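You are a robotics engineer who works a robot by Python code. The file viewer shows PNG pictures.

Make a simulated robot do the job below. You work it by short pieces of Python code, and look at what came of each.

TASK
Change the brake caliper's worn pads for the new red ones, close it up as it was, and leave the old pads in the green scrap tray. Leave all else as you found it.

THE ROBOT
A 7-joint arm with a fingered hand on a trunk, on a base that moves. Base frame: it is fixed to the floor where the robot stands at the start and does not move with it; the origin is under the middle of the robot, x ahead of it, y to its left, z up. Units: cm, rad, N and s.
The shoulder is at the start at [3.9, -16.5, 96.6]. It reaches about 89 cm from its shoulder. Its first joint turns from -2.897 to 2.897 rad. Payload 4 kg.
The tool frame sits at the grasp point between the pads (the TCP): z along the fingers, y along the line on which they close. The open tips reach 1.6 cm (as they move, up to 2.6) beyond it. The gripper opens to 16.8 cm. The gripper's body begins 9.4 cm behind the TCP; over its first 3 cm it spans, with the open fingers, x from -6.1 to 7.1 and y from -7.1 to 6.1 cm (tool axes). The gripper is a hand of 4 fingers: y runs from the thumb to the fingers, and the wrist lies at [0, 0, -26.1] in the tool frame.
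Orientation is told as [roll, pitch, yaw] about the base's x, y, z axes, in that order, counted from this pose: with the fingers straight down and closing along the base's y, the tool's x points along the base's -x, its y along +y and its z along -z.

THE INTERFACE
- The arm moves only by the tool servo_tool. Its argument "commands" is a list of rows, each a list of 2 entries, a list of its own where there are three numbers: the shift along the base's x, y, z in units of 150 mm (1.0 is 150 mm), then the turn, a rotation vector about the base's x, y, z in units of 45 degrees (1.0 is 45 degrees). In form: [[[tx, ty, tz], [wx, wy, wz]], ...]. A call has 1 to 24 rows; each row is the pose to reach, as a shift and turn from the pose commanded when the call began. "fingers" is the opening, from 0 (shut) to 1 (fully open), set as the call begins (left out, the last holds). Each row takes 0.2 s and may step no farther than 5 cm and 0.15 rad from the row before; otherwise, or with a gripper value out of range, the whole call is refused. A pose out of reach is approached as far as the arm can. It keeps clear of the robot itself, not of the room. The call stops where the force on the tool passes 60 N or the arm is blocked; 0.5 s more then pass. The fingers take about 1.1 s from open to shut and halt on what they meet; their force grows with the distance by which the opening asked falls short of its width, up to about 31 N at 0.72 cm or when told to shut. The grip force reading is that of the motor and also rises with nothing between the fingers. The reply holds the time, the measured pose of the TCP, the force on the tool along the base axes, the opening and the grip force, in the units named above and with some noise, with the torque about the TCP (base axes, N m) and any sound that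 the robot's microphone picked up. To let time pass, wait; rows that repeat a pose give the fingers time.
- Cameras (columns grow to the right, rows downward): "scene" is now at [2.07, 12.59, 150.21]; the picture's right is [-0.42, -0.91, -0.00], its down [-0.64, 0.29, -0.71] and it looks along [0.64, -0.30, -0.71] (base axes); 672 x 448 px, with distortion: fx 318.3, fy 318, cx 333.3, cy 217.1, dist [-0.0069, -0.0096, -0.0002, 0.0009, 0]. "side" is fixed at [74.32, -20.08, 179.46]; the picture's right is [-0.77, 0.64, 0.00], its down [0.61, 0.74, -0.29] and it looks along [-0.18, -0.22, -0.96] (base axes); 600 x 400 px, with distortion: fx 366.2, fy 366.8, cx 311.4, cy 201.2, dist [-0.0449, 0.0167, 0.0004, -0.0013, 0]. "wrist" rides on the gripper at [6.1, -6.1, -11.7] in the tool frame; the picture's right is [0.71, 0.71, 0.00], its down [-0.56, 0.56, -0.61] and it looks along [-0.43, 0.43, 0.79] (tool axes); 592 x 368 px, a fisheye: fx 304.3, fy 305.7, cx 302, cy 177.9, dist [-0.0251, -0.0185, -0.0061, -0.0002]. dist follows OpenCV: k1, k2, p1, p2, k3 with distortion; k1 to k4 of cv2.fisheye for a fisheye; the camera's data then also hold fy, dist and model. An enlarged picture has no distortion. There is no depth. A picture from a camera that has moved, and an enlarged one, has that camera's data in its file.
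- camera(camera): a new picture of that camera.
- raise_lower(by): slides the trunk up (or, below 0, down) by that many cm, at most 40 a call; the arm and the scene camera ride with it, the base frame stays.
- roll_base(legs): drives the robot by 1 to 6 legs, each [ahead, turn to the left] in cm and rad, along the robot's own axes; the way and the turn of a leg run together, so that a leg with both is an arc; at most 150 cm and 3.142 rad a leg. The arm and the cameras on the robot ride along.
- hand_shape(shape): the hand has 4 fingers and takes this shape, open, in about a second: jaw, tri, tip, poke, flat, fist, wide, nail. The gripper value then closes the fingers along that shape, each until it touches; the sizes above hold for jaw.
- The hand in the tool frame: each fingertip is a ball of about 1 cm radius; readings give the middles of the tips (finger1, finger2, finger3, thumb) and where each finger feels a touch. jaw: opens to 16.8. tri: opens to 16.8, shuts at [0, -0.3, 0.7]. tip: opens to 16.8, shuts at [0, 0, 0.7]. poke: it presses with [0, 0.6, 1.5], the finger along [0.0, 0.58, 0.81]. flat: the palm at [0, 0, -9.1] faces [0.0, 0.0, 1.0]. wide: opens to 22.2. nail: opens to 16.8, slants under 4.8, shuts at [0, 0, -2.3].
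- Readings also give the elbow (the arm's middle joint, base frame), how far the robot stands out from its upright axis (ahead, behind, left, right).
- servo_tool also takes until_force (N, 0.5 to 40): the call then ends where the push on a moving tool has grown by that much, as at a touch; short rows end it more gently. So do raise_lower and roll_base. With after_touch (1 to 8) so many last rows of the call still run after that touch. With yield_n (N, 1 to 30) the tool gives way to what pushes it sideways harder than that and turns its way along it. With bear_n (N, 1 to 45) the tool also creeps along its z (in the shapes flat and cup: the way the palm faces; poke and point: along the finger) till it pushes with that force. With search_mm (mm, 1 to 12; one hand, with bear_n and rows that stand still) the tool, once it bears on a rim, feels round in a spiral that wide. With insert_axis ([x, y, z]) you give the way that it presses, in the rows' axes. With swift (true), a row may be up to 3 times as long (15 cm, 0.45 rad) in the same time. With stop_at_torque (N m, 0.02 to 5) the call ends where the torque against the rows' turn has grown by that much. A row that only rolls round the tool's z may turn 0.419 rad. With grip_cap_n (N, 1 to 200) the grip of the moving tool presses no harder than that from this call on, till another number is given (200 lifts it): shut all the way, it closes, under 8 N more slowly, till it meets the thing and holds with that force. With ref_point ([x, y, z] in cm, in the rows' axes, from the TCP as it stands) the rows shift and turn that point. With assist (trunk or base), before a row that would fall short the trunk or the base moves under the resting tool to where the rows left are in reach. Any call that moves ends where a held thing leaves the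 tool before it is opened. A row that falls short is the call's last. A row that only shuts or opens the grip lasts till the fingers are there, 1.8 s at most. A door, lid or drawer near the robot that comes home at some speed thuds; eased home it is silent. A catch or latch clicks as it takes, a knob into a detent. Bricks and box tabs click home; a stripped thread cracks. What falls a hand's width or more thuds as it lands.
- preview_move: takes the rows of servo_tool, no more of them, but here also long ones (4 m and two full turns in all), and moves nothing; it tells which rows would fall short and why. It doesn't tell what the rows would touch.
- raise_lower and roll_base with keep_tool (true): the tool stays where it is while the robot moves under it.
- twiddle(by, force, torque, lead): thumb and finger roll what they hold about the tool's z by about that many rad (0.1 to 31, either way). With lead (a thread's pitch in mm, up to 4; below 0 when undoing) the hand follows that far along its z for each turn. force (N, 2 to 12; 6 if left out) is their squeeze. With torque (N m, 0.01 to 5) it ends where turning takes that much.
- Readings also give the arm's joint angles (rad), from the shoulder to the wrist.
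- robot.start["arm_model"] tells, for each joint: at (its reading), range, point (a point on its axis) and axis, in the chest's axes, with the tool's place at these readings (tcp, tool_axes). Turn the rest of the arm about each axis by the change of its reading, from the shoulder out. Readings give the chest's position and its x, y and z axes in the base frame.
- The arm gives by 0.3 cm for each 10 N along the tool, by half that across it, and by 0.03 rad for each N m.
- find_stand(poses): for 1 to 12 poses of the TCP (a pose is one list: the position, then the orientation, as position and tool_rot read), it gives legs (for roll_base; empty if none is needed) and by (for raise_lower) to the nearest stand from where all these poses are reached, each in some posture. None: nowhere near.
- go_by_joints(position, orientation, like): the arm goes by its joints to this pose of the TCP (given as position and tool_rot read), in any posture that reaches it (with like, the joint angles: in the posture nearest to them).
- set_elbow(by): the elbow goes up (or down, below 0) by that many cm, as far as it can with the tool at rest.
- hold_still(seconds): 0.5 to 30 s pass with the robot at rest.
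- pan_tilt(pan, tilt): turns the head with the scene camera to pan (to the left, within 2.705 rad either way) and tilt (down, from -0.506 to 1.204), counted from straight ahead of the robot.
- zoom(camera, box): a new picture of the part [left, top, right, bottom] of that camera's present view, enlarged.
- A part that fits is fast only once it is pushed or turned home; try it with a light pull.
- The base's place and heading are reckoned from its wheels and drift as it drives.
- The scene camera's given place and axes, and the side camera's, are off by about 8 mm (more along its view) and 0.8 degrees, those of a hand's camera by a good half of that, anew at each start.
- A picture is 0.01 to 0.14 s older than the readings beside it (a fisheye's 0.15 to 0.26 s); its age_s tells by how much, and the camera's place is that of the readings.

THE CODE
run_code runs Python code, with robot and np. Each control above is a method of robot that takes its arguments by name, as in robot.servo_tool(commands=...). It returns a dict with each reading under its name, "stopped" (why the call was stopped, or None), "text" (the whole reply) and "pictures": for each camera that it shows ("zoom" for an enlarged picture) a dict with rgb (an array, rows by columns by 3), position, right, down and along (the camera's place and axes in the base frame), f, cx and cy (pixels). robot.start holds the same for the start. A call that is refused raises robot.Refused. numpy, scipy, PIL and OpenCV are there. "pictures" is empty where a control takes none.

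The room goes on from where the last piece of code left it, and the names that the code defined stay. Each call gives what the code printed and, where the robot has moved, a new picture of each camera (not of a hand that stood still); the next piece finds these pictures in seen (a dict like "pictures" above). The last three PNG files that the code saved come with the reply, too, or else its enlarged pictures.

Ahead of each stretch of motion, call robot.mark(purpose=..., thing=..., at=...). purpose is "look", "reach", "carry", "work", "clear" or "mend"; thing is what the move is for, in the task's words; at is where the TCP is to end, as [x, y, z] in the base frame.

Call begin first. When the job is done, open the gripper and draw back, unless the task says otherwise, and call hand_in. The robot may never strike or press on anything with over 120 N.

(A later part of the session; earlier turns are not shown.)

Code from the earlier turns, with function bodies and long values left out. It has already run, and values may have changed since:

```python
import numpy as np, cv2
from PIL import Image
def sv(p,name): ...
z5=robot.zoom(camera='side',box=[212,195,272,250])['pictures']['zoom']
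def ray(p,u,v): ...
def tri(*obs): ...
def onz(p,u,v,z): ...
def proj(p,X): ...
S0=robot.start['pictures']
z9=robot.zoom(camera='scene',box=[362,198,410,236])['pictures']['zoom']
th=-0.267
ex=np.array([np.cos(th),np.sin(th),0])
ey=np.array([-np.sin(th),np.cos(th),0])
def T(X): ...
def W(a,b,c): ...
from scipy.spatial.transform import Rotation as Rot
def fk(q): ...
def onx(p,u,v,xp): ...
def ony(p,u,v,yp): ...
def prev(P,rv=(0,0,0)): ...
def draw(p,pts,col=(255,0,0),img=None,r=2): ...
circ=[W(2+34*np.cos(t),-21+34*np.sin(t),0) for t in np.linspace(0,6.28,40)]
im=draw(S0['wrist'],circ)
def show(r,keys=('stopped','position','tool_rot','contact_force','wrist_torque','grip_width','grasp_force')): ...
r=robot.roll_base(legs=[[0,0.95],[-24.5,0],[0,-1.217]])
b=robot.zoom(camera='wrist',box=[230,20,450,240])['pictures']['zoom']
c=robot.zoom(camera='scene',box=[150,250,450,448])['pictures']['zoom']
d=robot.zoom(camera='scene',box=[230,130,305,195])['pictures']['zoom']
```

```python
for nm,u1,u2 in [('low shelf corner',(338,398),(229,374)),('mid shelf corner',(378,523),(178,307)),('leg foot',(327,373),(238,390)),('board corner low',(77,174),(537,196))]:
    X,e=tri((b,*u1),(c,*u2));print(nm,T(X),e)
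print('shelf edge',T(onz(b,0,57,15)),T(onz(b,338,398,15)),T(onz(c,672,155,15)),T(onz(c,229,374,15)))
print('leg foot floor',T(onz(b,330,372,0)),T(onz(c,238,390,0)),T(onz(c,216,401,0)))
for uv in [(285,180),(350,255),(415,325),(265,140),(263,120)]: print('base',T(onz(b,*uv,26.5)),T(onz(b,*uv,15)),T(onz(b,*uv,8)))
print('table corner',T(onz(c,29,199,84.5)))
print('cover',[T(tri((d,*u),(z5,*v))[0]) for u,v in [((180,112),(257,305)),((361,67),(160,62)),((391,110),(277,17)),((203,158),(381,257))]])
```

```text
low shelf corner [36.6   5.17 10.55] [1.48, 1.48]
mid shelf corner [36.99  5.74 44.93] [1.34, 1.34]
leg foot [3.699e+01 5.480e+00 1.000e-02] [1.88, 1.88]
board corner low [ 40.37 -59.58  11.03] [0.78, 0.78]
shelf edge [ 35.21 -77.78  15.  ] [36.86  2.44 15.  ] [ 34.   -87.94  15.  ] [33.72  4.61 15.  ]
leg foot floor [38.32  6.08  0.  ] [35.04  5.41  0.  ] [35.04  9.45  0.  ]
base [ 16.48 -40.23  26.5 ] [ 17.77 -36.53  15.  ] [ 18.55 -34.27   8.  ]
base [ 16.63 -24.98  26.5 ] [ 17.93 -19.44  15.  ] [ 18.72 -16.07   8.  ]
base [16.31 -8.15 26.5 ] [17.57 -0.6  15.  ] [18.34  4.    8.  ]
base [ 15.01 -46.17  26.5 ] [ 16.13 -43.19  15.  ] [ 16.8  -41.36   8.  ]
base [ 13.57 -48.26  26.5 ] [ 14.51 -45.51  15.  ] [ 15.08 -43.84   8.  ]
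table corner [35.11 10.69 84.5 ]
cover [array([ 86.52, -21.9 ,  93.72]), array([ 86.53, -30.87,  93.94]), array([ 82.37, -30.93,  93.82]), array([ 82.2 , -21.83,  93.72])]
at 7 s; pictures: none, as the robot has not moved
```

```python
robot.mark(purpose='reach',thing='brake caliper (stand in front of it)',at=[12.0,-70.8,116.7])
r=robot.roll_base(legs=[[18.3,0]],until_force=10); print(r['text'])
r=robot.raise_lower(by=6); print(r['text'])
```

```text
clock: 11.4
position: [11.86, -70.78, 110.78]
tool_rot: [-0.001, -0.001, -0.272]
contact_force: [-0.2, 1.7, 0.5]
wrist_torque: [-0.02, -0.01, 0.0]
grip_width: 16.83
grasp_force: 0.1
shape: jaw
fingertips: [[9.24, -0.02, 0.68], [-0.01, 9.29, 0.69], [-9.33, 0.02, 0.74], [0.01, -9.28, 0.66]]
joint angles: [1.696, -0.707, -0.037, 1.524, -0.002, 1.655, -2.559]
elbow: [3.2, -43.84, 130.74]
trunk travel left (down, up): [-53.0, 6.0]
robot x, y, heading: [2.7, -24.42, -0.272]
stands out: [31.4, 25.5, 26.7, 52.8]
chest position: [2.98, -24.45, 104.55]
chest axes: [[0.9636, -0.2674, -0.0002], [0.2674, 0.9636, 0.0001], [0.0002, -0.0001, 1.0]]
head pan, tilt: [-0.431, 0.784]
clock: 12.7
position: [11.75, -70.85, 116.91]
tool_rot: [-0.001, -0.001, -0.272]
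contact_force: [-0.1, -1.4, 0.6]
wrist_torque: [-0.01, -0.04, 0.02]
grip_width: 16.83
grasp_force: 0.2
shape: jaw
fingertips: [[9.24, -0.02, 0.68], [-0.01, 9.29, 0.69], [-9.33, 0.02, 0.74], [0.01, -9.28, 0.66]]
joint angles: [1.698, -0.709, -0.037, 1.524, 0.0, 1.653, -2.56]
elbow: [3.13, -43.91, 137.2]
trunk travel left (down, up): [-59.0, 0.0]
robot x, y, heading: [2.68, -24.42, -0.272]
stands out: [31.3, 25.5, 26.7, 52.8]
chest position: [3.01, -24.48, 110.58]
chest axes: [[0.9636, -0.2674, 0.0], [0.2674, 0.9636, 0.0001], [0.0, -0.0001, 1.0]]
head pan, tilt: [-0.431, 0.784]
at 13 s; pictures: scene, wrist, side
```

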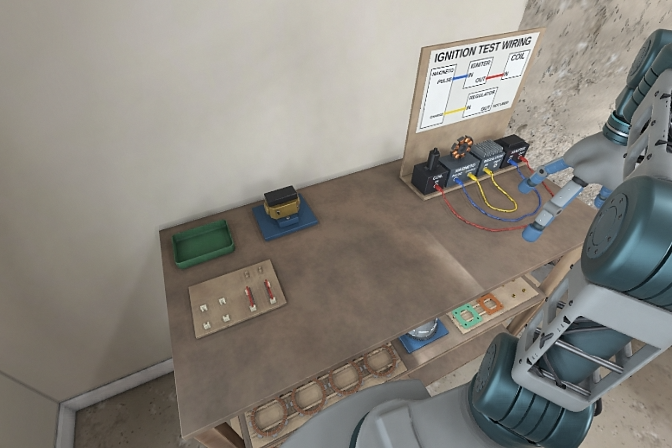

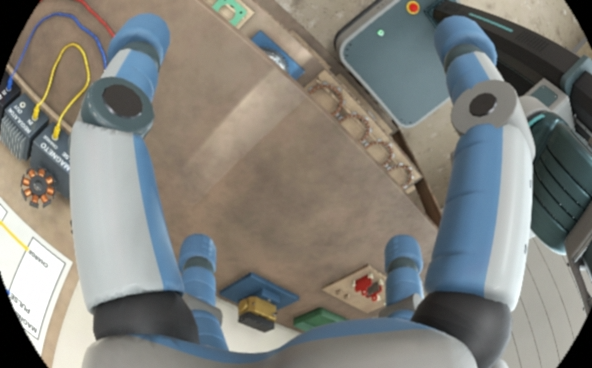

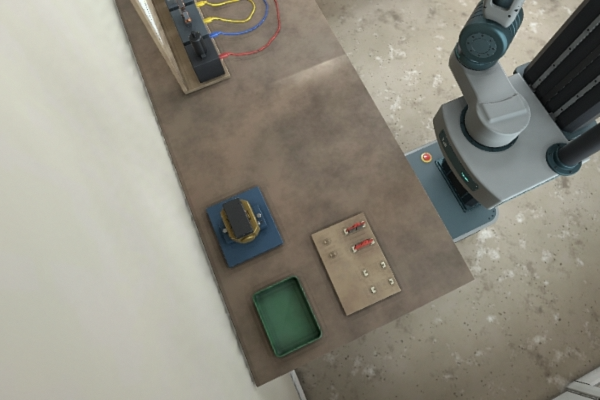

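```python
S2=seen
e1=robot.zoom(camera='scene',box=[252,180,318,228])['pictures']['zoom']
e2=robot.zoom(camera='scene',box=[232,262,292,318])['pictures']['zoom']
e3=robot.zoom(camera='wrist',box=[215,265,305,340])['pictures']['zoom']
e4=robot.zoom(camera='wrist',box=[320,255,400,315])['pictures']['zoom']
e5=robot.zoom(camera='side',box=[318,212,388,262])['pictures']['zoom']
e6=robot.zoom(camera='wrist',box=[290,20,440,170])['pictures']['zoom']
sv(e1,'a.png');sv(e2,'b.png');sv(e3,'c.png')
```

```text
at 13 s; pictures: a.png, b.png, c.png
```

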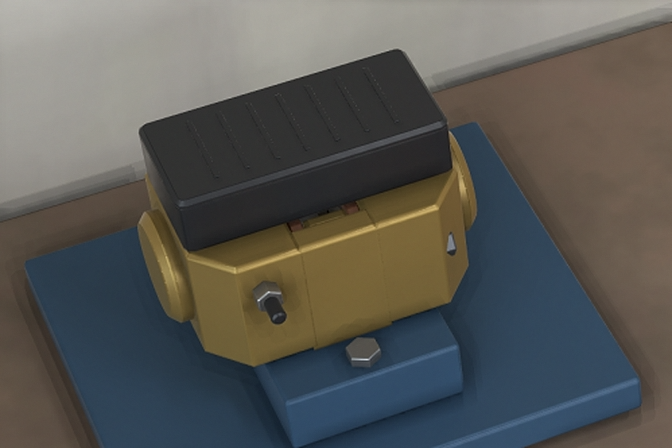

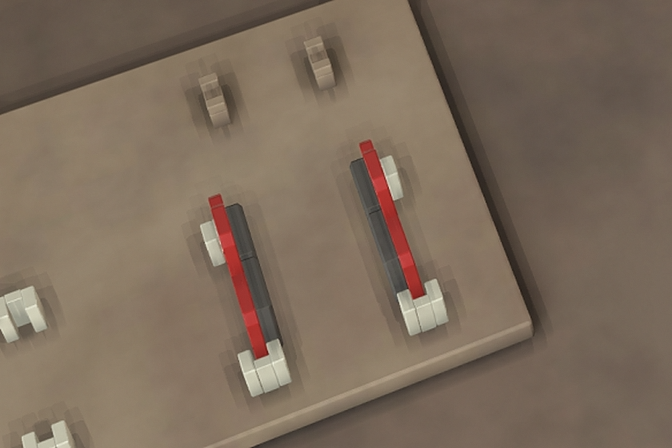

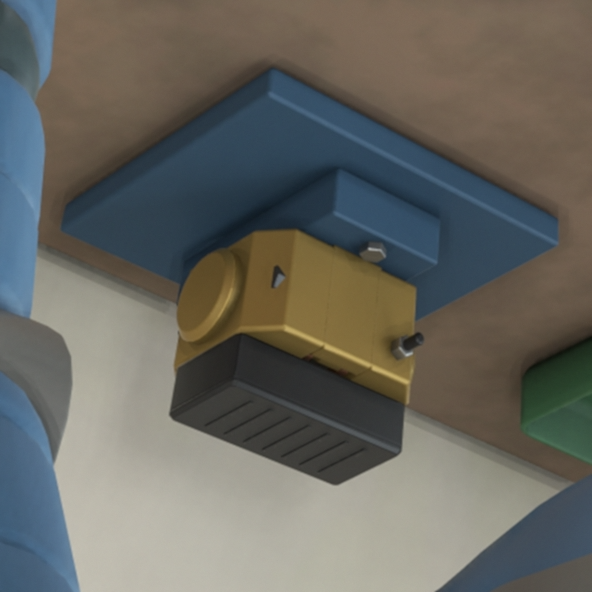

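```python
sv(e4,'d.png');sv(e5,'e.png');sv(e6,'f.png')
```

```text
at 13 s; pictures: d.png, e.png, f.png
```

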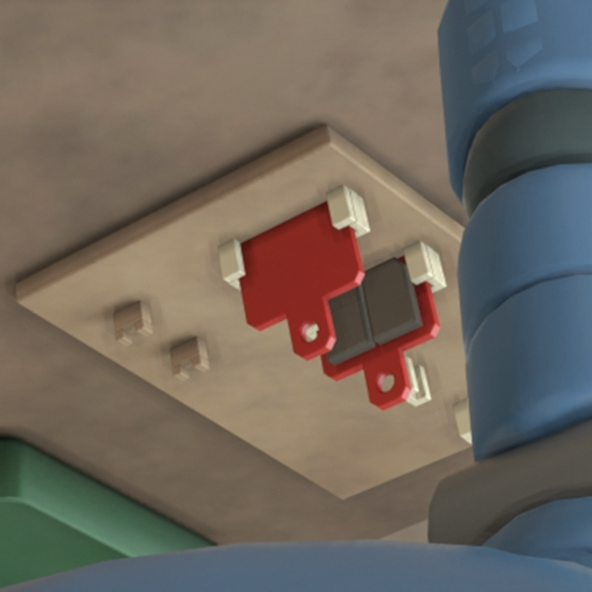

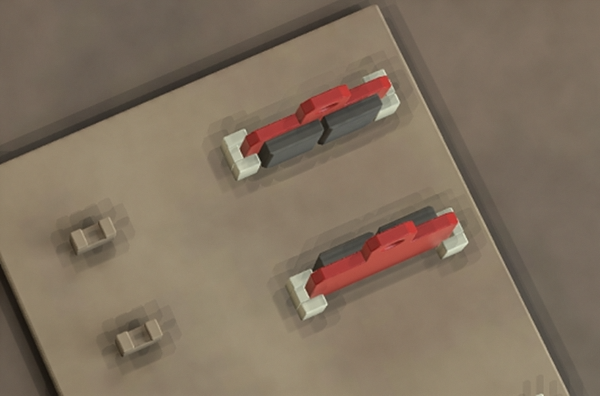

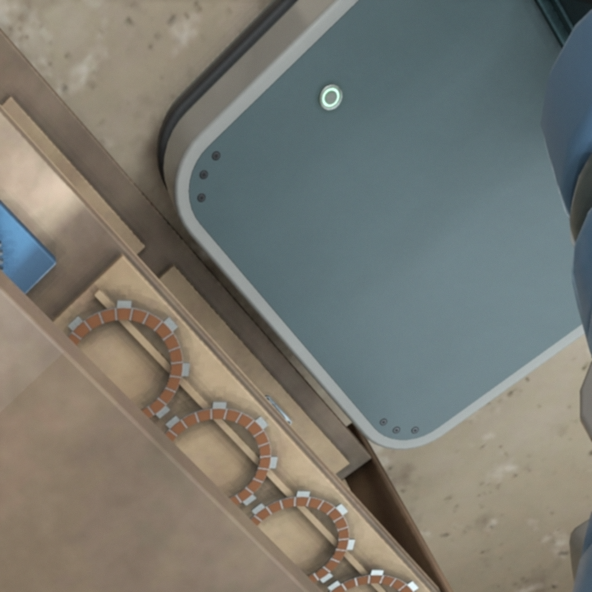

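```python
cov=[((139,128),(257,305),None),((401,48),(160,62),(171,416)),((447,117),(277,17),(235,381)),((178,207),(381,257),(401,452))]
cov[0]=((139,128),(257,305),(335,485))
for u,v,w in cov:
    X,e=tri((e1,*u),(z5,*v),(e3,*w)); print(T(X),e, T(tri((e1,*u),(z5,*v))[0]),T(tri((e3,*w),(z5,*v))[0]),T(tri((e1,*u),(e3,*w))[0]))
X,e=tri((e1,188,250),(e3,405,402));print('cover bottom',T(X),e)
X,e=tri((e1,451,168),(e3,241,334));print('cover bottom',T(X),e)
X,e=tri((e1,364,350),(z5,421,147),(e3,373,253));print('bolt',T(X),e)
print('hole1',tri((e4,311,331),(z9,407,145),(e5,329,105)),'hole2',tri((e4,386,383),(z9,210,167),(e5,394,241)))
for nm,uv in dict(c1=(250,320),c2=(364,277),ear1=(295,350),ear2=(335,342),b1=(243,245),b2=(328,203),hole=(311,331),eb1=(288,316),eb2=(322,300)).items():
    print(nm,ony(e4,*uv,-14.1))
```

```text
[ 86.68 -22.2   94.54] [0.98, 0.27, 1.21] [ 86.55 -22.11  93.51] [ 86.83 -22.35  95.26] [ 87.08 -22.19  94.38]
[ 86.65 -31.17  94.64] [0.87, 0.19, 1.03] [ 86.55 -31.15  93.78] [ 86.76 -31.31  95.26] [ 87.02 -31.15  94.47]
[ 82.51 -31.14  94.68] [0.72, 0.26, 0.95] [ 82.37 -31.11  93.93] [ 82.65 -31.21  95.2 ] [ 82.79 -31.2   94.58]
[ 82.42 -22.13  94.51] [0.89, 0.36, 1.19] [ 82.22 -22.03  93.58] [ 82.62 -22.22  95.17] [ 82.78 -22.2   94.38]
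cover bottom [ 82.81 -22.23  92.38] [0.94, 0.94]
cover bottom [ 82.81 -31.17  92.55] [0.95, 0.95]
bolt [ 79.94 -26.74  88.49] [0.87, 0.23, 1.06]
hole1 (array([ 53.07, -28.81,  90.03]), [0.77, 0.41, 0.51]) hole2 (array([ 54.4 , -24.28,  90.06]), [0.85, 0.46, 0.53])
c1 [ 61.98 -14.1   88.75]
c2 [ 56.88 -14.1   89.23]
ear1 [ 60.27 -14.1   90.64]
ear2 [ 58.57 -14.1   91.02]
b1 [ 61.76 -14.1   85.74]
b2 [ 57.72 -14.1   85.81]
hole [ 59.47 -14.1   90.23]
eb1 [ 60.32 -14.1   89.29]
eb2 [ 58.77 -14.1   89.32]
at 13 s; pictures: none, as the robot has not moved
```

```python
R0=np.diag([-1.,1.,-1.])
def Rof(rpy): return Rot.from_euler('xyz',rpy).as_matrix()
YAW=th-np.pi/2
RW=Rof([0,0,YAW])
last=r
cmd={'p':np.array(r['position'],float),'R':Rof(r['tool_rot'])}
def Tf(X): X=np.array(X,float); return np.array([X@ex,X@ey,X[2]])
def Wv(v): return W(*v)
def mkrows(way,Rend=None,step=4.0,n=None,ease=True,smooth=0.0,hold=0):
    """way: table-frame waypoints; returns rows relative to cmd pose"""
    P=[cmd['p']]+[Wv(w) for w in way]
    P=np.array(P)
    # dense polyline
    seg=np.linalg.norm(np.diff(P,axis=0),axis=1); s=np.r_[0,np.cumsum(seg)]; L=max(s[-1],1e-9)
    ss=np.linspace(0,L,400); D=np.stack([np.interp(ss,s,P[:,i]) for i in range(3)],1)
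    if smooth>0 and L>1e-6:
        k=max(1,int(smooth/L*400)); 
        Dp=np.r_[2*D[0]-D[k:0:-1],D,2*D[-1]-D[-2:-k-2:-1]]
        ker=np.hanning(2*k+1);ker/=ker.sum()
        D=np.stack([np.convolve(Dp[:,i],ker,'valid') for i in range(3)],1)
    rv=np.zeros(3) if Rend is None else Rot.from_matrix(Rend@cmd['R'].T).as_rotvec()
    f=1.25 if ease else 1.0
    if n is None: n=int(np.ceil(max(L*f/step,np.linalg.norm(rv)*f/0.14,1)))
    t=np.arange(1,n+1)/n
    if ease: t=0.5*t+0.5*(3*t**2-2*t**3)
    rows=[]
    for ti in t:
        q=np.array([np.interp(ti*399,np.arange(400),D[:,i]) for i in range(3)])
        rows.append([list((q-cmd['p'])/15),list(rv*ti/(np.pi/4))])
    rows+= [rows[-1]]*hold
    return rows
def st(r):
    print('t',r['clock'],'stop:',r['stopped'],'| T',Tf(r['position']).round(2),'cmd',Tf(cmd['p']).round(2),'rot',np.round(np.array(r['tool_rot'])-[0,0,YAW],3),'F',Tf(r['contact_force']).round(1),'M',Tf(r['wrist_torque']).round(2),'w',r['grip_width'],'g',r['grasp_force'])
    for k in r:
        if k not in robot.start and k not in ('pictures',): print('   ',k,':',r[k])
def go(way,Rend=None,step=4.0,n=None,ease=True,smooth=0.0,hold=0,**kw):
    global last
    rows=mkrows(way,Rend,step,n,ease,smooth,hold)
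    r=robot.servo_tool(commands=rows,**kw)
    if r['stopped'] or 'bear_n' in kw or 'yield_n' in kw:
        cmd['p']=np.array(r['position'],float)
        if 'yield_n' in kw: cmd['R']=Rof(r['tool_rot'])
        elif Rend is not None and not r['stopped']: cmd['R']=Rend
    else:
        cmd['p']=cmd['p']+np.array(rows[-1][0])*15
        if Rend is not None: cmd['R']=Rend
    last=r; st(r); return r
def pv(way,Rend=None,**k):
    print(robot.preview_move(commands=mkrows(way,Rend,**k))['text'])
print(Tf(cmd['p']))
pv([(60,-40,110),(76,-28,103)],RW,step=4.5,smooth=10)
pv([(60,-40,110),(76,-28,103),(84.6,-26.65,100),(84.6,-26.65,93)],RW,step=4.8,smooth=3)
```

```text
[ 30.02664739 -65.23944701 116.91      ]
every row is in reach
fingertips at the last pose, as now bent (base frame): [[68.4, -38.0, 102.2], [75.0, -49.4, 102.2], [63.6, -55.9, 102.2], [57.0, -44.5, 102.2]]
every row is in reach
fingertips at the last pose, as now bent (base frame): [[77.1, -39.0, 92.2], [83.6, -50.4, 92.2], [72.2, -56.9, 92.2], [65.7, -45.5, 92.2]]
at 13 s; pictures: scene, wrist, side
```

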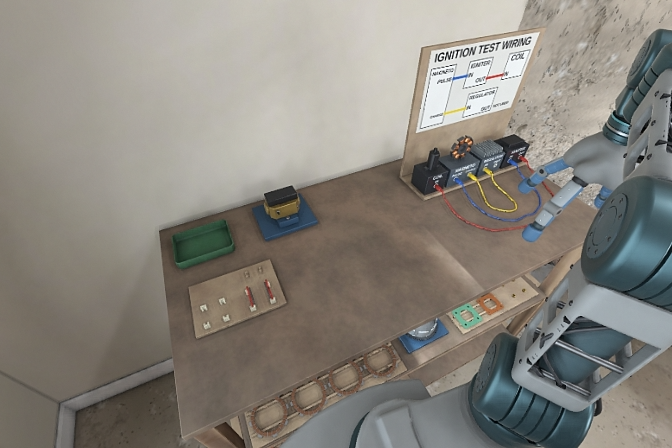

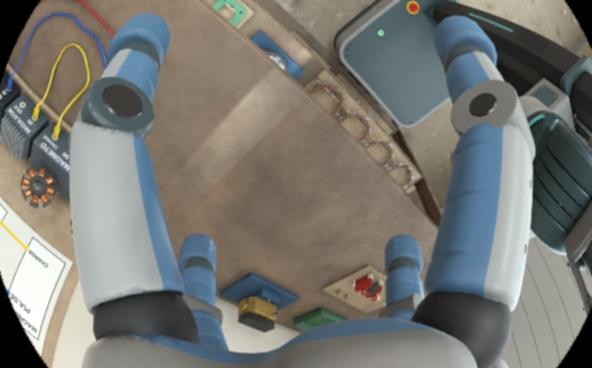

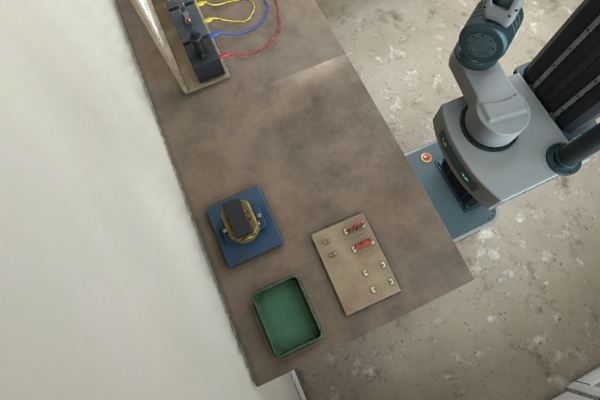

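```python
def wz(box): return robot.zoom(camera='wrist',box=box)
cal0={}
for nm,box in dict(L=[70,0,210,140],R=[410,0,550,140],l=[160,220,250,330],r=[360,220,450,330]).items():
    rr=wz(box); cal0[nm]=rr['pictures']['zoom']
print(rr.keys())
cal0['read']=last
robot.mark(purpose='reach',thing='caliper cover',at=list(W(84.6,-26.65,94.8).round(1)))
r=go([(60,-40,110),(77,-28,102.5)],RW,step=4.5,smooth=10,fingers=0.70)
print(r['text'])
```

```text
dict_keys(['stopped', 'text', '4.12 times; it has an f, cx and cy of its own', 'pictures'])
t 16.8 stop: None | T [ 76.85 -27.86 102.34] cmd [ 77.  -28.  102.5] rot [-0.003 -0.001 -0.   ] F [0.3 0.1 0.4] M [-0.01 -0.01  0.02] w 11.79 g 0.1
    joints allow a turn about the tool's z of : [3.142, -4.189]
clock: 16.8
position: [66.78, -47.15, 102.34]
tool_rot: [-0.003, -0.001, -1.838]
contact_force: [0.3, 0.0, 0.4]
wrist_torque: [-0.01, -0.01, 0.02]
grip_width: 11.79
grasp_force: 0.1
shape: jaw
fingertips: [[6.89, 0.02, 0.65], [0.05, 6.76, 0.63], [-6.8, 0.03, 0.66], [-0.01, -6.86, 0.62]]
joint angles: [0.435, -0.482, 0.604, 1.15, 0.002, 1.393, 0.042]
elbow: [38.73, -40.5, 130.14]
joints allow a turn about the tool's z of: [3.142, -4.189]
trunk travel left (down, up): [-59.0, 0.0]
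robot x, y, heading: [2.68, -24.42, -0.272]
stands out: [77.1, 25.5, 26.7, 26.7]
chest position: [2.99, -24.47, 110.53]
chest axes: [[0.9636, -0.2674, 0.0002], [0.2674, 0.9636, 0.0], [-0.0002, 0.0001, 1.0]]
head pan, tilt: [-0.431, 0.784]
at 17 s; pictures: scene, wrist, side, 078_zoom.png, 079_zoom.png, 080_zoom.png
```

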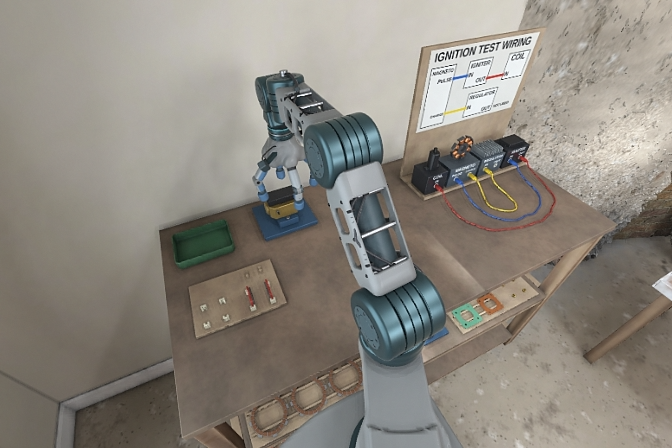

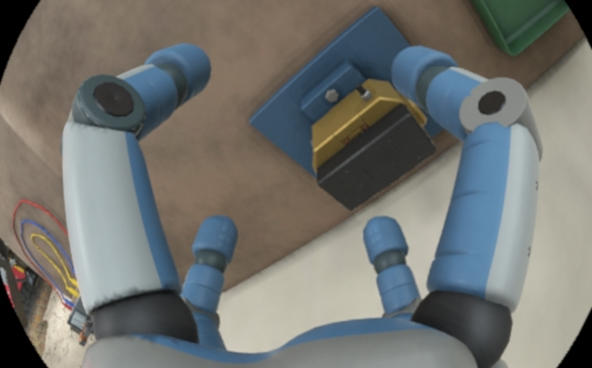

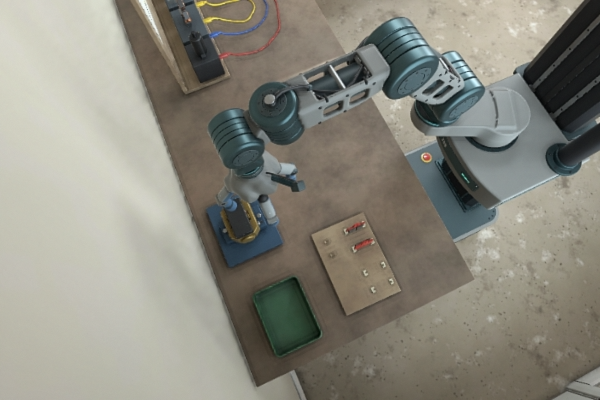

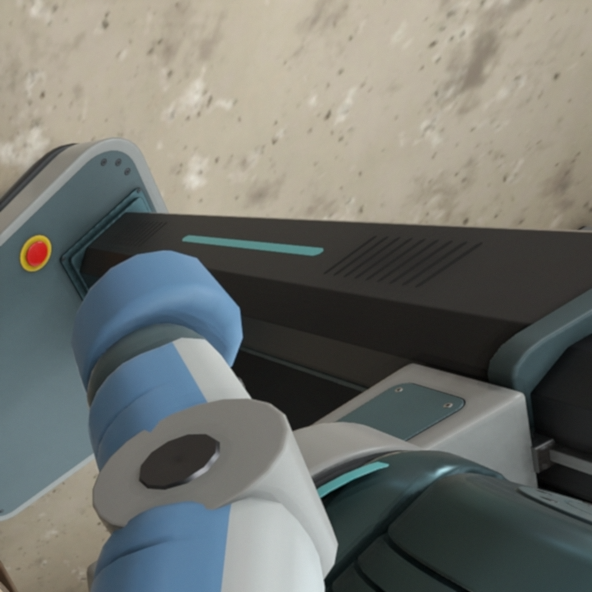

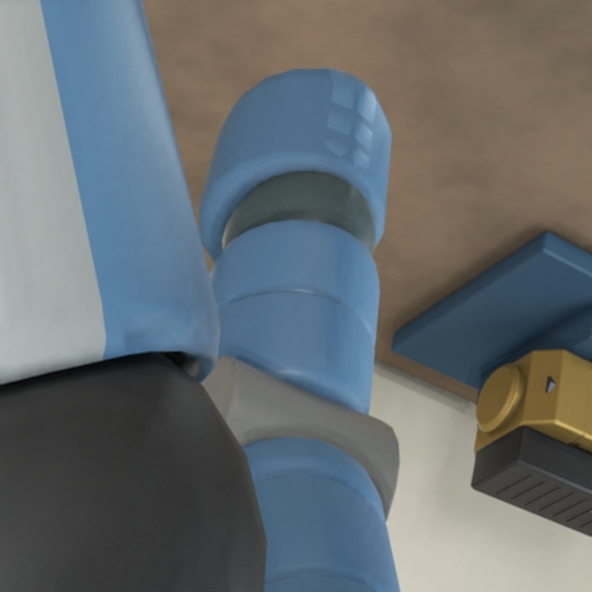

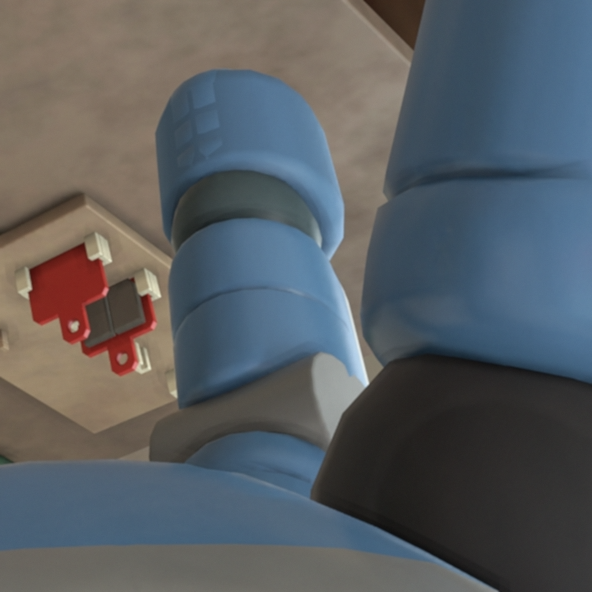

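```python
cal1={}
for nm,box in dict(L=[120,20,230,130],R=[370,20,480,130],l=[165,200,265,300],r=[340,200,440,300]).items():
    cal1[nm]=wz(box)['pictures']['zoom']
cal1['read']=last
g1=wz([285,50,455,220])['pictures']['zoom']
sv(g1,'a.png')
def mosaic(ps): return np.concatenate([p['rgb'] for p in ps],1)
Image.fromarray(mosaic([cal1['L'],cal1['R']])).save('b.png')
Image.fromarray(mosaic([cal1['l'],cal1['r']])).save('c.png')
print({k:v for k,v in g1.items() if k!='rgb'})
print({k:v for k,v in seen['wrist'].items() if k!='rgb'})
```

```text
{'position': array([ 62.56, -39.53, 114.07]), 'right': array([ 0.8689,  0.495 , -0.0029]), 'down': array([ 0.3925, -0.6853,  0.6134]), 'along': array([ 0.3017, -0.5341, -0.7898]), 'f': 894.5, 'cx': 53.4, 'cy': 451.4, 'age_s': 0.239}
{'position': array([ 62.56, -39.53, 114.07]), 'right': array([ 0.8689,  0.495 , -0.0029]), 'down': array([ 0.3925, -0.6853,  0.6134]), 'along': array([ 0.3017, -0.5341, -0.7898]), 'f': 304.3, 'cx': 302.0, 'cy': 177.9, 'fy': 305.7, 'dist': array([-0.0251, -0.0185, -0.0061, -0.0002]), 'model': 'fisheye', 'age_s': 0.239}
at 17 s; pictures: a.png, b.png, c.png
```

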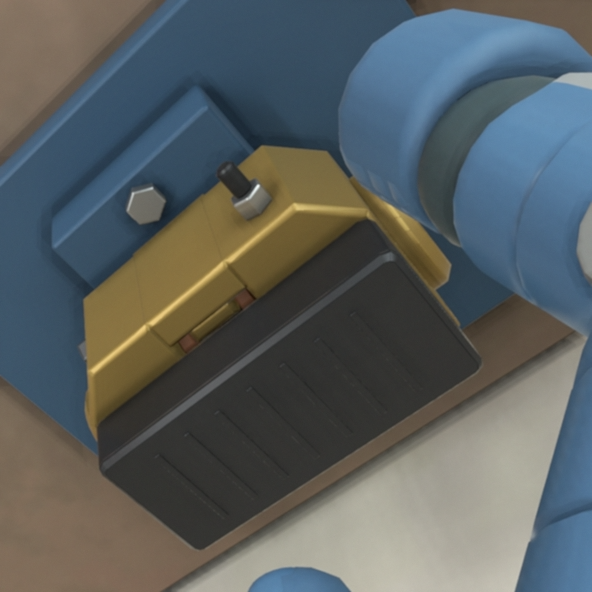

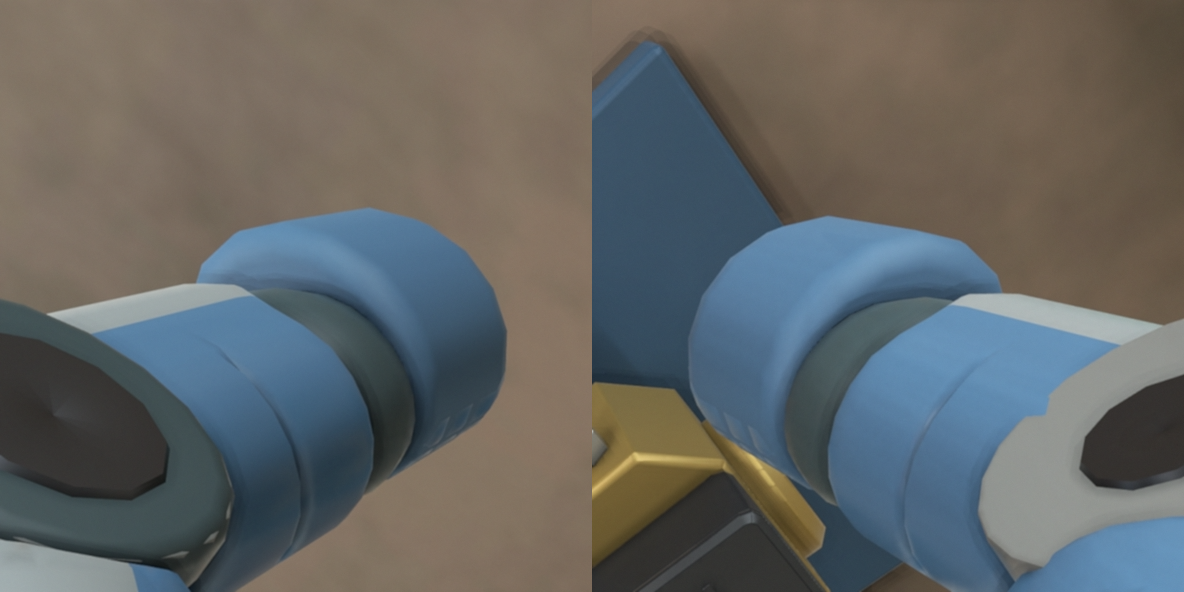

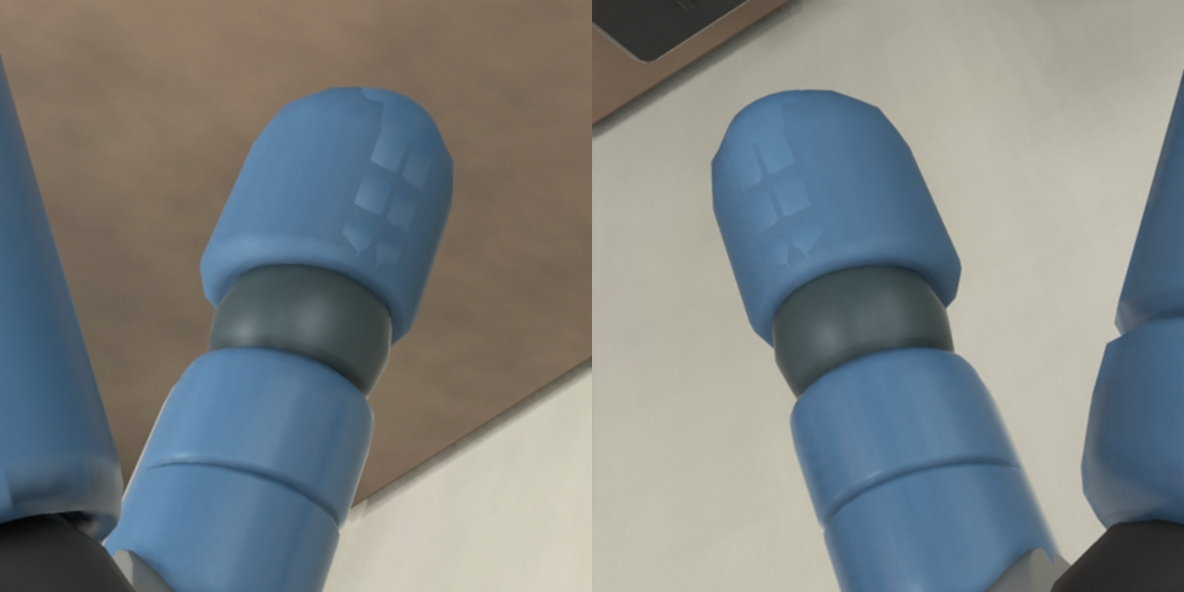

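```python
def toolR(r): return Rof(r['tool_rot'])@R0
def totool(p,r):
    R=toolR(r);q=dict(p)
    q['position']=R.T@(p['position']-np.array(r['position']))
    for k in ('right','down','along'): q[k]=R.T@p[k]
    return q
def ball_outline(p,C,rad,n=60):
    d=np.array(C)-p['position'];L=np.linalg.norm(d);d=d/L
    a=np.cross(d,[0.3,0.2,1]);a/=np.linalg.norm(a);b=np.cross(d,a)
    rr=rad*np.sqrt(1-(rad/L)**2);cc=np.array(C)-d*rad*rad/L
    return np.array([cc+rr*(a*np.cos(t)+b*np.sin(t)) for t in np.linspace(0,2*np.pi,n)])
print({k:np.round(v,3) for k,v in totool(g1,cal1['read']).items() if k in('position','right','down','along')})
print({k:np.round(v,3) for k,v in totool(cal0['L'],cal0['read']).items() if k in('position','right','down','along')})
idx=dict(R=0,r=1,l=2,L=3)
for cal,fn in ((cal0,'a.png'),(cal1,'b.png')):
    ims=[]
    for nm in 'LRlr':
        p=totool(cal[nm],cal['read'])
        im=draw(p,ball_outline(p,cal['read']['fingertips'][idx[nm]],1.0),r=1)
        ims.append(im)
    Image.fromarray(np.concatenate([np.concatenate(ims[:2],1),np.concatenate(ims[2:],1)],0)).save(fn)
```

```text
{'position': array([  6.224,  -6.117, -11.718]), 'right': array([0.707, 0.707, 0.   ]), 'down': array([-0.558,  0.558, -0.615]), 'along': array([-0.435,  0.434,  0.789])}
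{'position': array([  6.134,  -6.044, -11.59 ]), 'right': array([ 0.708,  0.706, -0.001]), 'down': array([-0.557,  0.558, -0.614]), 'along': array([-0.434,  0.435,  0.789])}
at 17 s; pictures: a.png, b.png
```

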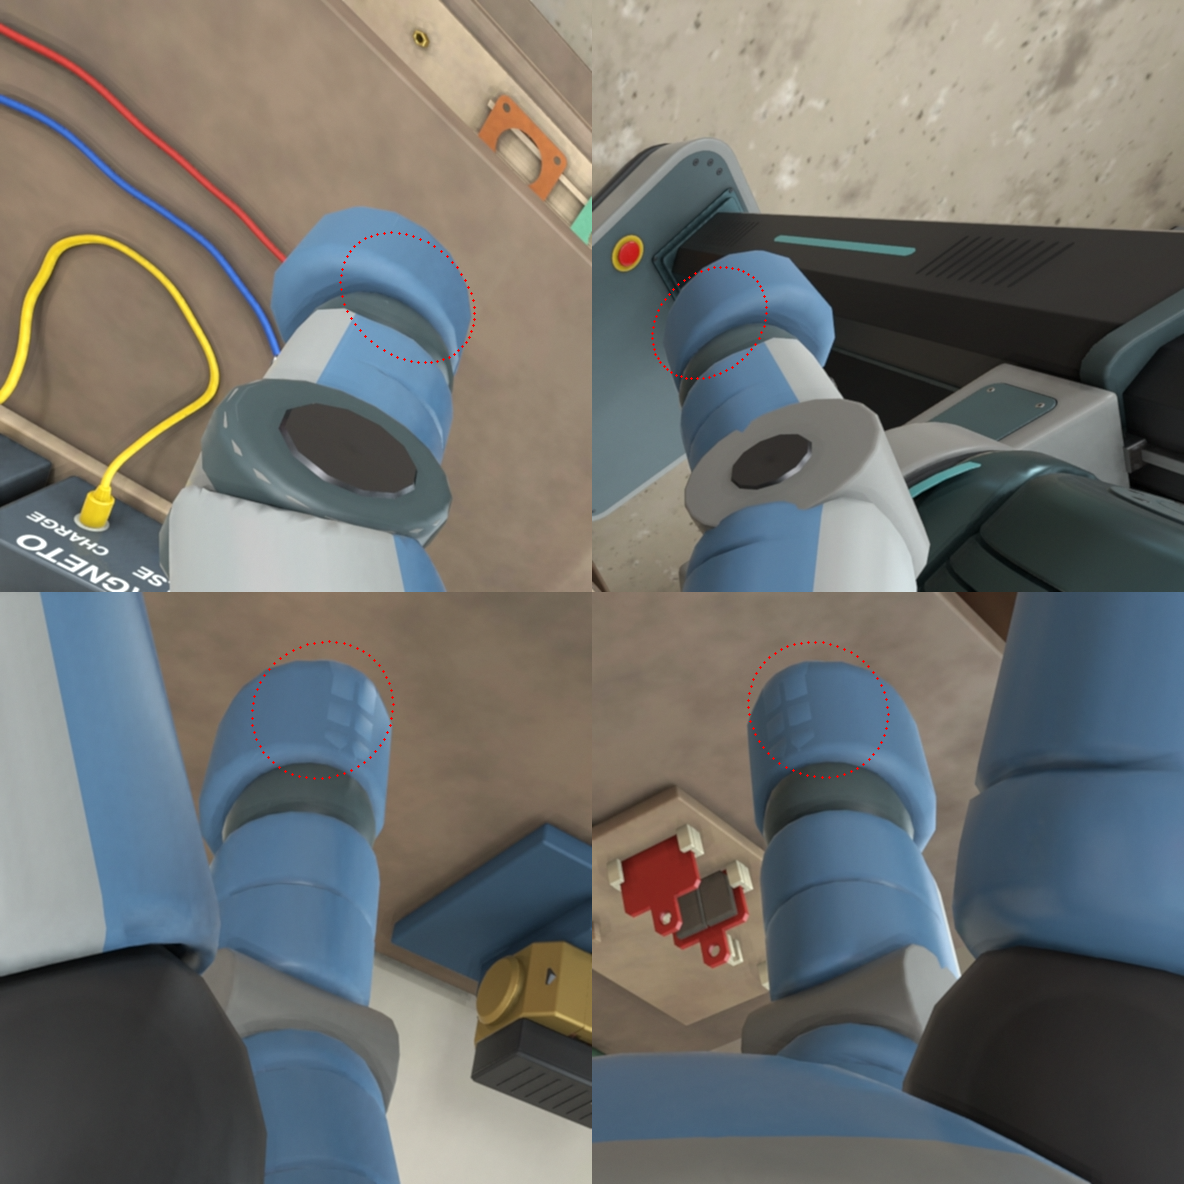

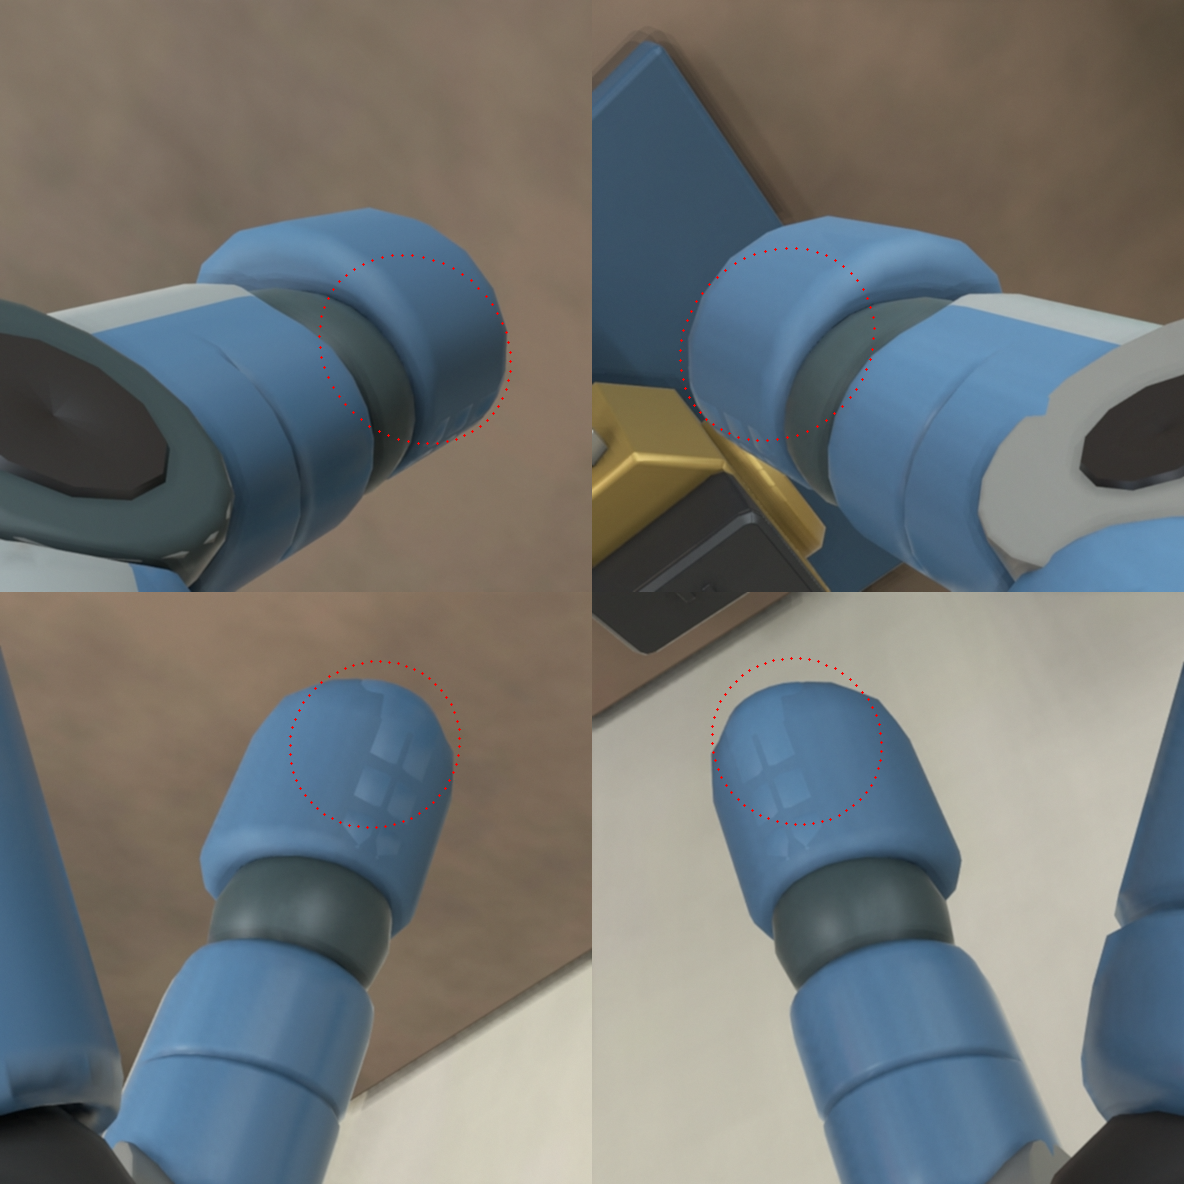

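```python
for i in range(3):
    print(robot.camera(camera='wrist')['pictures']['wrist']['position'])
gc=[(481,367),(199,549),(103,470),(392,256)]
for z in (94.4,94.7,95.0):
    P=np.array([Tf(onz(g1,*uv,z)) for uv in gc]);print(z,P[:,:2].round(2).tolist(),P.mean(0).round(2))
for uv,(u,v,w) in zip(gc,cov):
    print(T(tri((g1,*uv),(e3,*w))[0]),T(tri((g1,*uv),(z5,*v))[0]),T(tri((g1,*uv),(e1,*u))[0]))
print('bolt',T(tri((g1,146,204),(e3,373,253))[0]),T(tri((g1,146,204),(z5,421,147))[0]))
print('cover bottom',onx(g1,367,218,82.55),onx(g1,98,425,82.55))
print('old pad edges',Tf(onz(g1,187,344,92)),Tf(onz(g1,244,300,92)))
```

```text
[ 62.56 -39.53 114.07]
[ 62.56 -39.53 114.07]
[ 62.56 -39.53 114.07]
94.4 [[87.39, -22.67], [87.31, -32.0], [82.99, -31.95], [83.06, -22.61]] [ 85.18 -27.3   94.4 ]
94.7 [[87.13, -22.65], [87.06, -31.84], [82.8, -31.79], [82.87, -22.6]] [ 84.96 -27.22  94.7 ]
95.0 [[86.88, -22.64], [86.8, -31.68], [82.62, -31.63], [82.68, -22.58]] [ 84.75 -27.13  95.  ]
[ 86.96 -22.76  95.32] [ 86.49 -22.25  95.23] [ 92.4  -22.91  88.52]
[ 86.82 -31.69  95.34] [ 86.32 -31.06  95.55] [ 86.92 -31.43  94.07]
[ 82.65 -31.64  95.34] [ 82.18 -30.89  95.74] [ 82.93 -31.59  93.88]
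[ 82.75 -22.71  95.3 ] [ 82.29 -22.13  95.26] [ 85.47 -22.65  90.62]
bolt [ 80.09 -27.2   89.3 ] [ 79.81 -26.74  89.03]
cover bottom [ 82.55 -22.56  93.1 ] [ 82.55 -31.65  92.95]
old pad edges [ 82.79094003 -28.34073128  92.        ] [ 82.82188828 -26.33136764  92.        ]
at 17 s; pictures: none, as the robot has not moved
```

```python
r=go([(84.75,-27.15,99.5),(84.75,-27.15,95.3)],step=2.5,smooth=2,hold=1)
g2=wz([205,90,405,290])['pictures']['zoom']; sv(g2,'a.png')
print(Tf(g2['position']), r['joint angles'])
```

```text
t 18.8 stop: None | T [ 84.75 -26.93  95.16] cmd [ 84.75 -27.15  95.3 ] rot [-0.002 -0.001  0.002] F [-0.1  0.2  0.4] M [ 0.01 -0.05 -0.05] w 11.79 g 0.0
    joints allow a turn about the tool's z of : [3.491, -3.491]
[ 78.72899482 -20.9194712  107.01      ] [0.192, -0.178, 1.031, 0.661, 0.003, 1.452, -0.023]
at 19 s; pictures: scene, wrist, side, a.png
```

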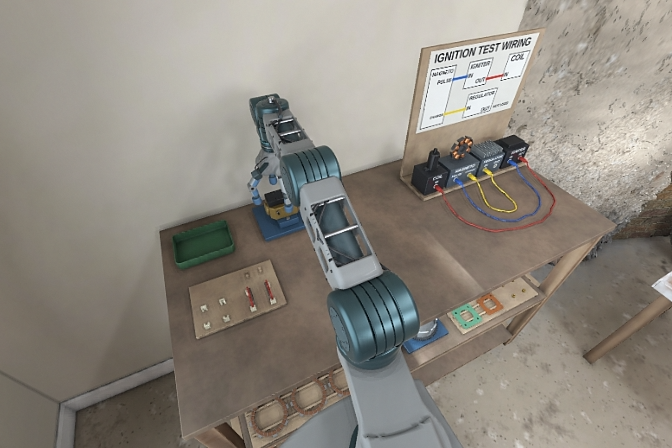

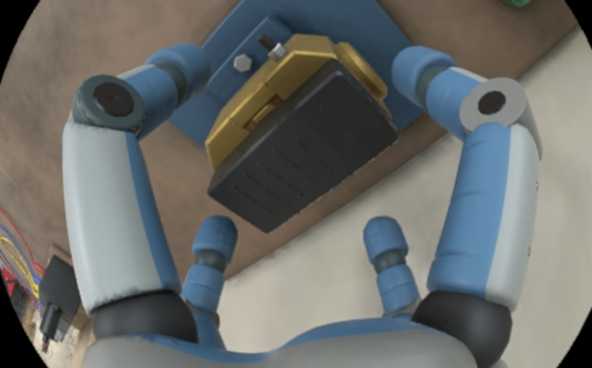

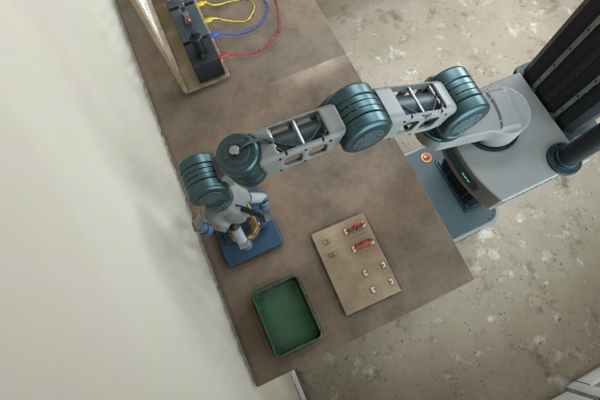

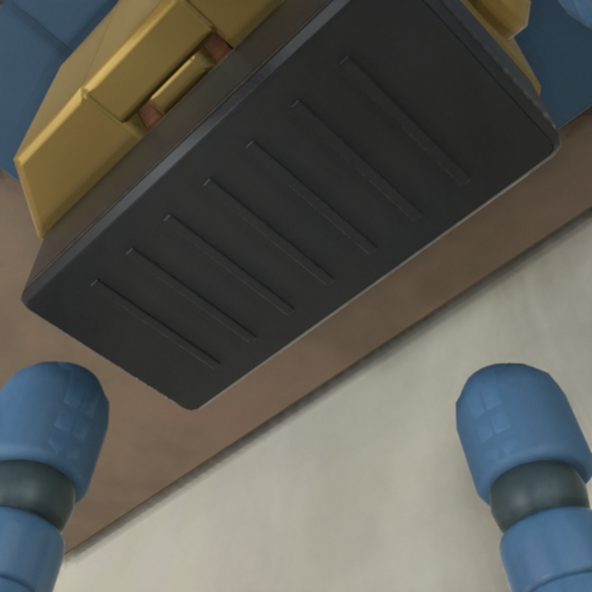

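```python
g2b=wz([200,25,410,235])['pictures']['zoom']; sv(g2b,'a.png')
for a_,b_ in [((481,367),(558,145)),((199,549),(192,410)),((103,470),(23,300)),((187,344),(149,116)),((244,300),(216,48)),((158,455),(94,283)),((353,312),(344,60))]:
    X,e=tri((g1,*a_),(g2,*b_));print(T(X),e)
# tool pose from the (noise-free) camera pose
CR=np.array([[0.7071,0.7071,0],[-0.558,0.558,-0.6143],[-0.4344,0.4344,0.789]]).T
u_,s_,vt_=np.linalg.svd(CR);CR=u_@vt_
offs=[]
def addoff(p,r):
    Rc=np.array([p['right'],p['down'],p['along']]).T;R=Rc@CR.T
    offs.append(R.T@(p['position']-np.array(r['position'])))
addoff(S0['wrist'],robot.start);addoff(cal0['L'],cal0['read']);addoff(g1,cal1['read']);addoff(g2,last)
print(np.round(offs,2),np.mean(offs,0))
```

```text
[ 86.9  -22.61  94.96] [0.03, 0.03]
[ 86.53 -31.5   95.4 ] [0.05, 0.05]
[ 82.3  -31.38  95.51] [0.01, 0.01]
[ 82.12 -27.96  93.2 ] [0.02, 0.02]
[ 82.07 -26.02  93.33] [0.03, 0.03]
[ 82.9  -29.97  95.65] [0.04, 0.04]
[ 83.05 -24.    95.37] [0.01, 0.01]
[[  6.1   -5.99 -11.89]
 [  6.15  -6.03 -11.59]
 [  6.22  -6.12 -11.72]
 [  6.04  -6.03 -11.83]] [  6.12623164  -6.04275556 -11.75973118]
at 19 s; pictures: a.png
```

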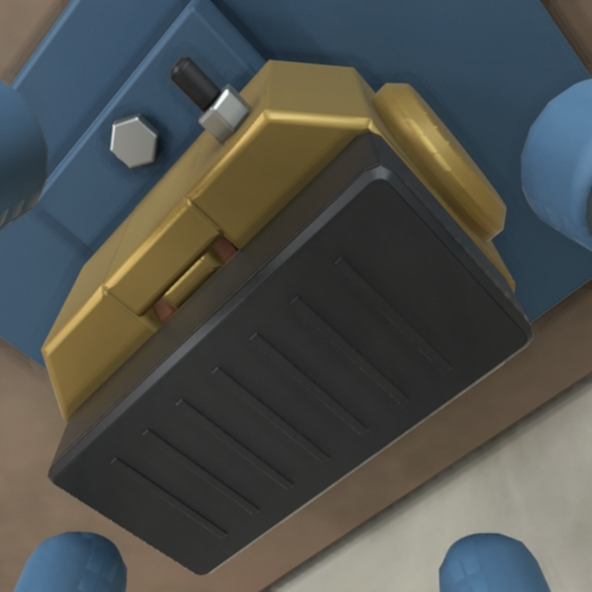

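```python
COFF=np.array([6.1,-6.1,-11.7])
def tcp(p=None):
    if p is None: p=robot.camera(camera='wrist')['pictures']['wrist']
    Rc=np.array([p['right'],p['down'],p['along']]).T;R=Rc@CR.T
    return Tf(p['position']-R@COFF).round(3), Tf(Rot.from_matrix(R@(RW@R0).T).as_rotvec()).round(4)
print(tcp(g2b),tcp(g1))
gc2=[(532,336),(200,575),(49,476),(383,167)]
for z in (95.2,95.35,95.5):
    for p,pts in ((g1,gc),(g2b,gc2)):
        P=np.array([Tf(onz(p,*uv,z)) for uv in pts]);print(z,P[:,:2].round(2).tolist(),P.mean(0).round(2))
for a_,b_ in [((146,204),(134,141)),((226,170),(182,66)),((367,218),(368,128)),((98,425),(66,421)),((297,207),(267,114)),((262,146),(271,60)),((158,455),(114,460)),((353,312),(339,260))]:
    X,e=tri((g1,*a_),(g2b,*b_));print(T(X),e)
```

```text
(array([ 84.821, -26.998,  95.294]), array([0.001 , 0.0016, 0.0018])) (array([ 76.837, -27.741, 102.36 ]), array([-0.0012,  0.0029, -0.0005]))
95.2 [[86.71, -22.62], [86.64, -31.57], [82.49, -31.53], [82.56, -22.57]] [ 84.6  -27.07  95.2 ]
95.2 [[86.72, -22.54], [86.69, -31.74], [82.39, -31.66], [82.46, -22.49]] [ 84.56 -27.11  95.2 ]
95.35 [[86.59, -22.62], [86.51, -31.49], [82.4, -31.45], [82.46, -22.56]] [ 84.49 -27.03  95.35]
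95.35 [[86.61, -22.52], [86.59, -31.6], [82.35, -31.53], [82.41, -22.47]] [ 84.49 -27.03  95.35]
95.5 [[86.46, -22.61], [86.39, -31.41], [82.3, -31.38], [82.37, -22.56]] [ 84.38 -26.99  95.5 ]
95.5 [[86.51, -22.49], [86.48, -31.47], [82.31, -31.39], [82.36, -22.46]] [ 84.41 -26.95  95.5 ]
[ 79.8  -26.98  89.34] [0.01, 0.01]
[ 79.43 -24.31  92.35] [0.04, 0.04]
[ 82.3  -22.5   93.52] [0.04, 0.04]
[ 82.17 -31.34  93.7 ] [0.04, 0.04]
[ 80.89 -23.56  93.51] [0.01, 0.01]
[ 80.88 -23.59  89.15] [0.05, 0.05]
[ 82.92 -29.98  95.62] [0.03, 0.03]
[ 83.06 -23.99  95.34] [0.01, 0.01]
at 19 s; pictures: none, as the robot has not moved
```

```python
def rel(d,**k): return go([Tf(cmd['p'])+np.array(d)],**k)
r=rel((-0.37,0,-0.1),n=2,hold=6,fingers=0.0,grip_cap_n=14)
print(r['text']); print(tcp())
```

```text
t 20.8 stop: None | T [ 84.37 -26.96  95.09] cmd [ 84.38 -27.15  95.2 ] rot [-0.002 -0.001  0.002] F [0.5 0.2 0.5] M [-0.01 -0.01  0.01] w 7.05 g 0.0
    mean force : [0.06, 0.26, -0.08]
    joints allow a turn about the tool's z of : [3.665, -3.491]
clock: 20.8
position: [74.27, -48.27, 95.09]
tool_rot: [-0.002, -0.001, -1.836]
contact_force: [0.5, 0.1, 0.5]
mean force: [0.06, 0.26, -0.08]
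wrist_torque: [-0.01, -0.01, 0.01]
grip_width: 7.05
grasp_force: 0.0
shape: jaw
fingertips: [[5.62, 0.05, 0.7], [-0.05, 4.17, 0.7], [-5.36, 0.03, 0.69], [-0.02, -3.91, 0.7]]
joint angles: [0.206, -0.195, 1.005, 0.712, 0.003, 1.426, -0.017]
elbow: [46.45, -40.3, 122.06]
joints allow a turn about the tool's z of: [3.665, -3.491]
trunk travel left (down, up): [-59.0, 0.0]
robot x, y, heading: [2.68, -24.42, -0.272]
stands out: [83.6, 25.5, 26.7, 26.7]
chest position: [2.95, -24.38, 110.67]
chest axes: [[0.9636, -0.2674, -0.0001], [0.2674, 0.9636, 0.0], [0.0001, 0.0, 1.0]]
head pan, tilt: [-0.431, 0.784]
(array([ 84.373, -26.973,  95.208]), array([-0.0008,  0.0012,  0.0025]))
at 21 s; pictures: scene, wrist, side
```

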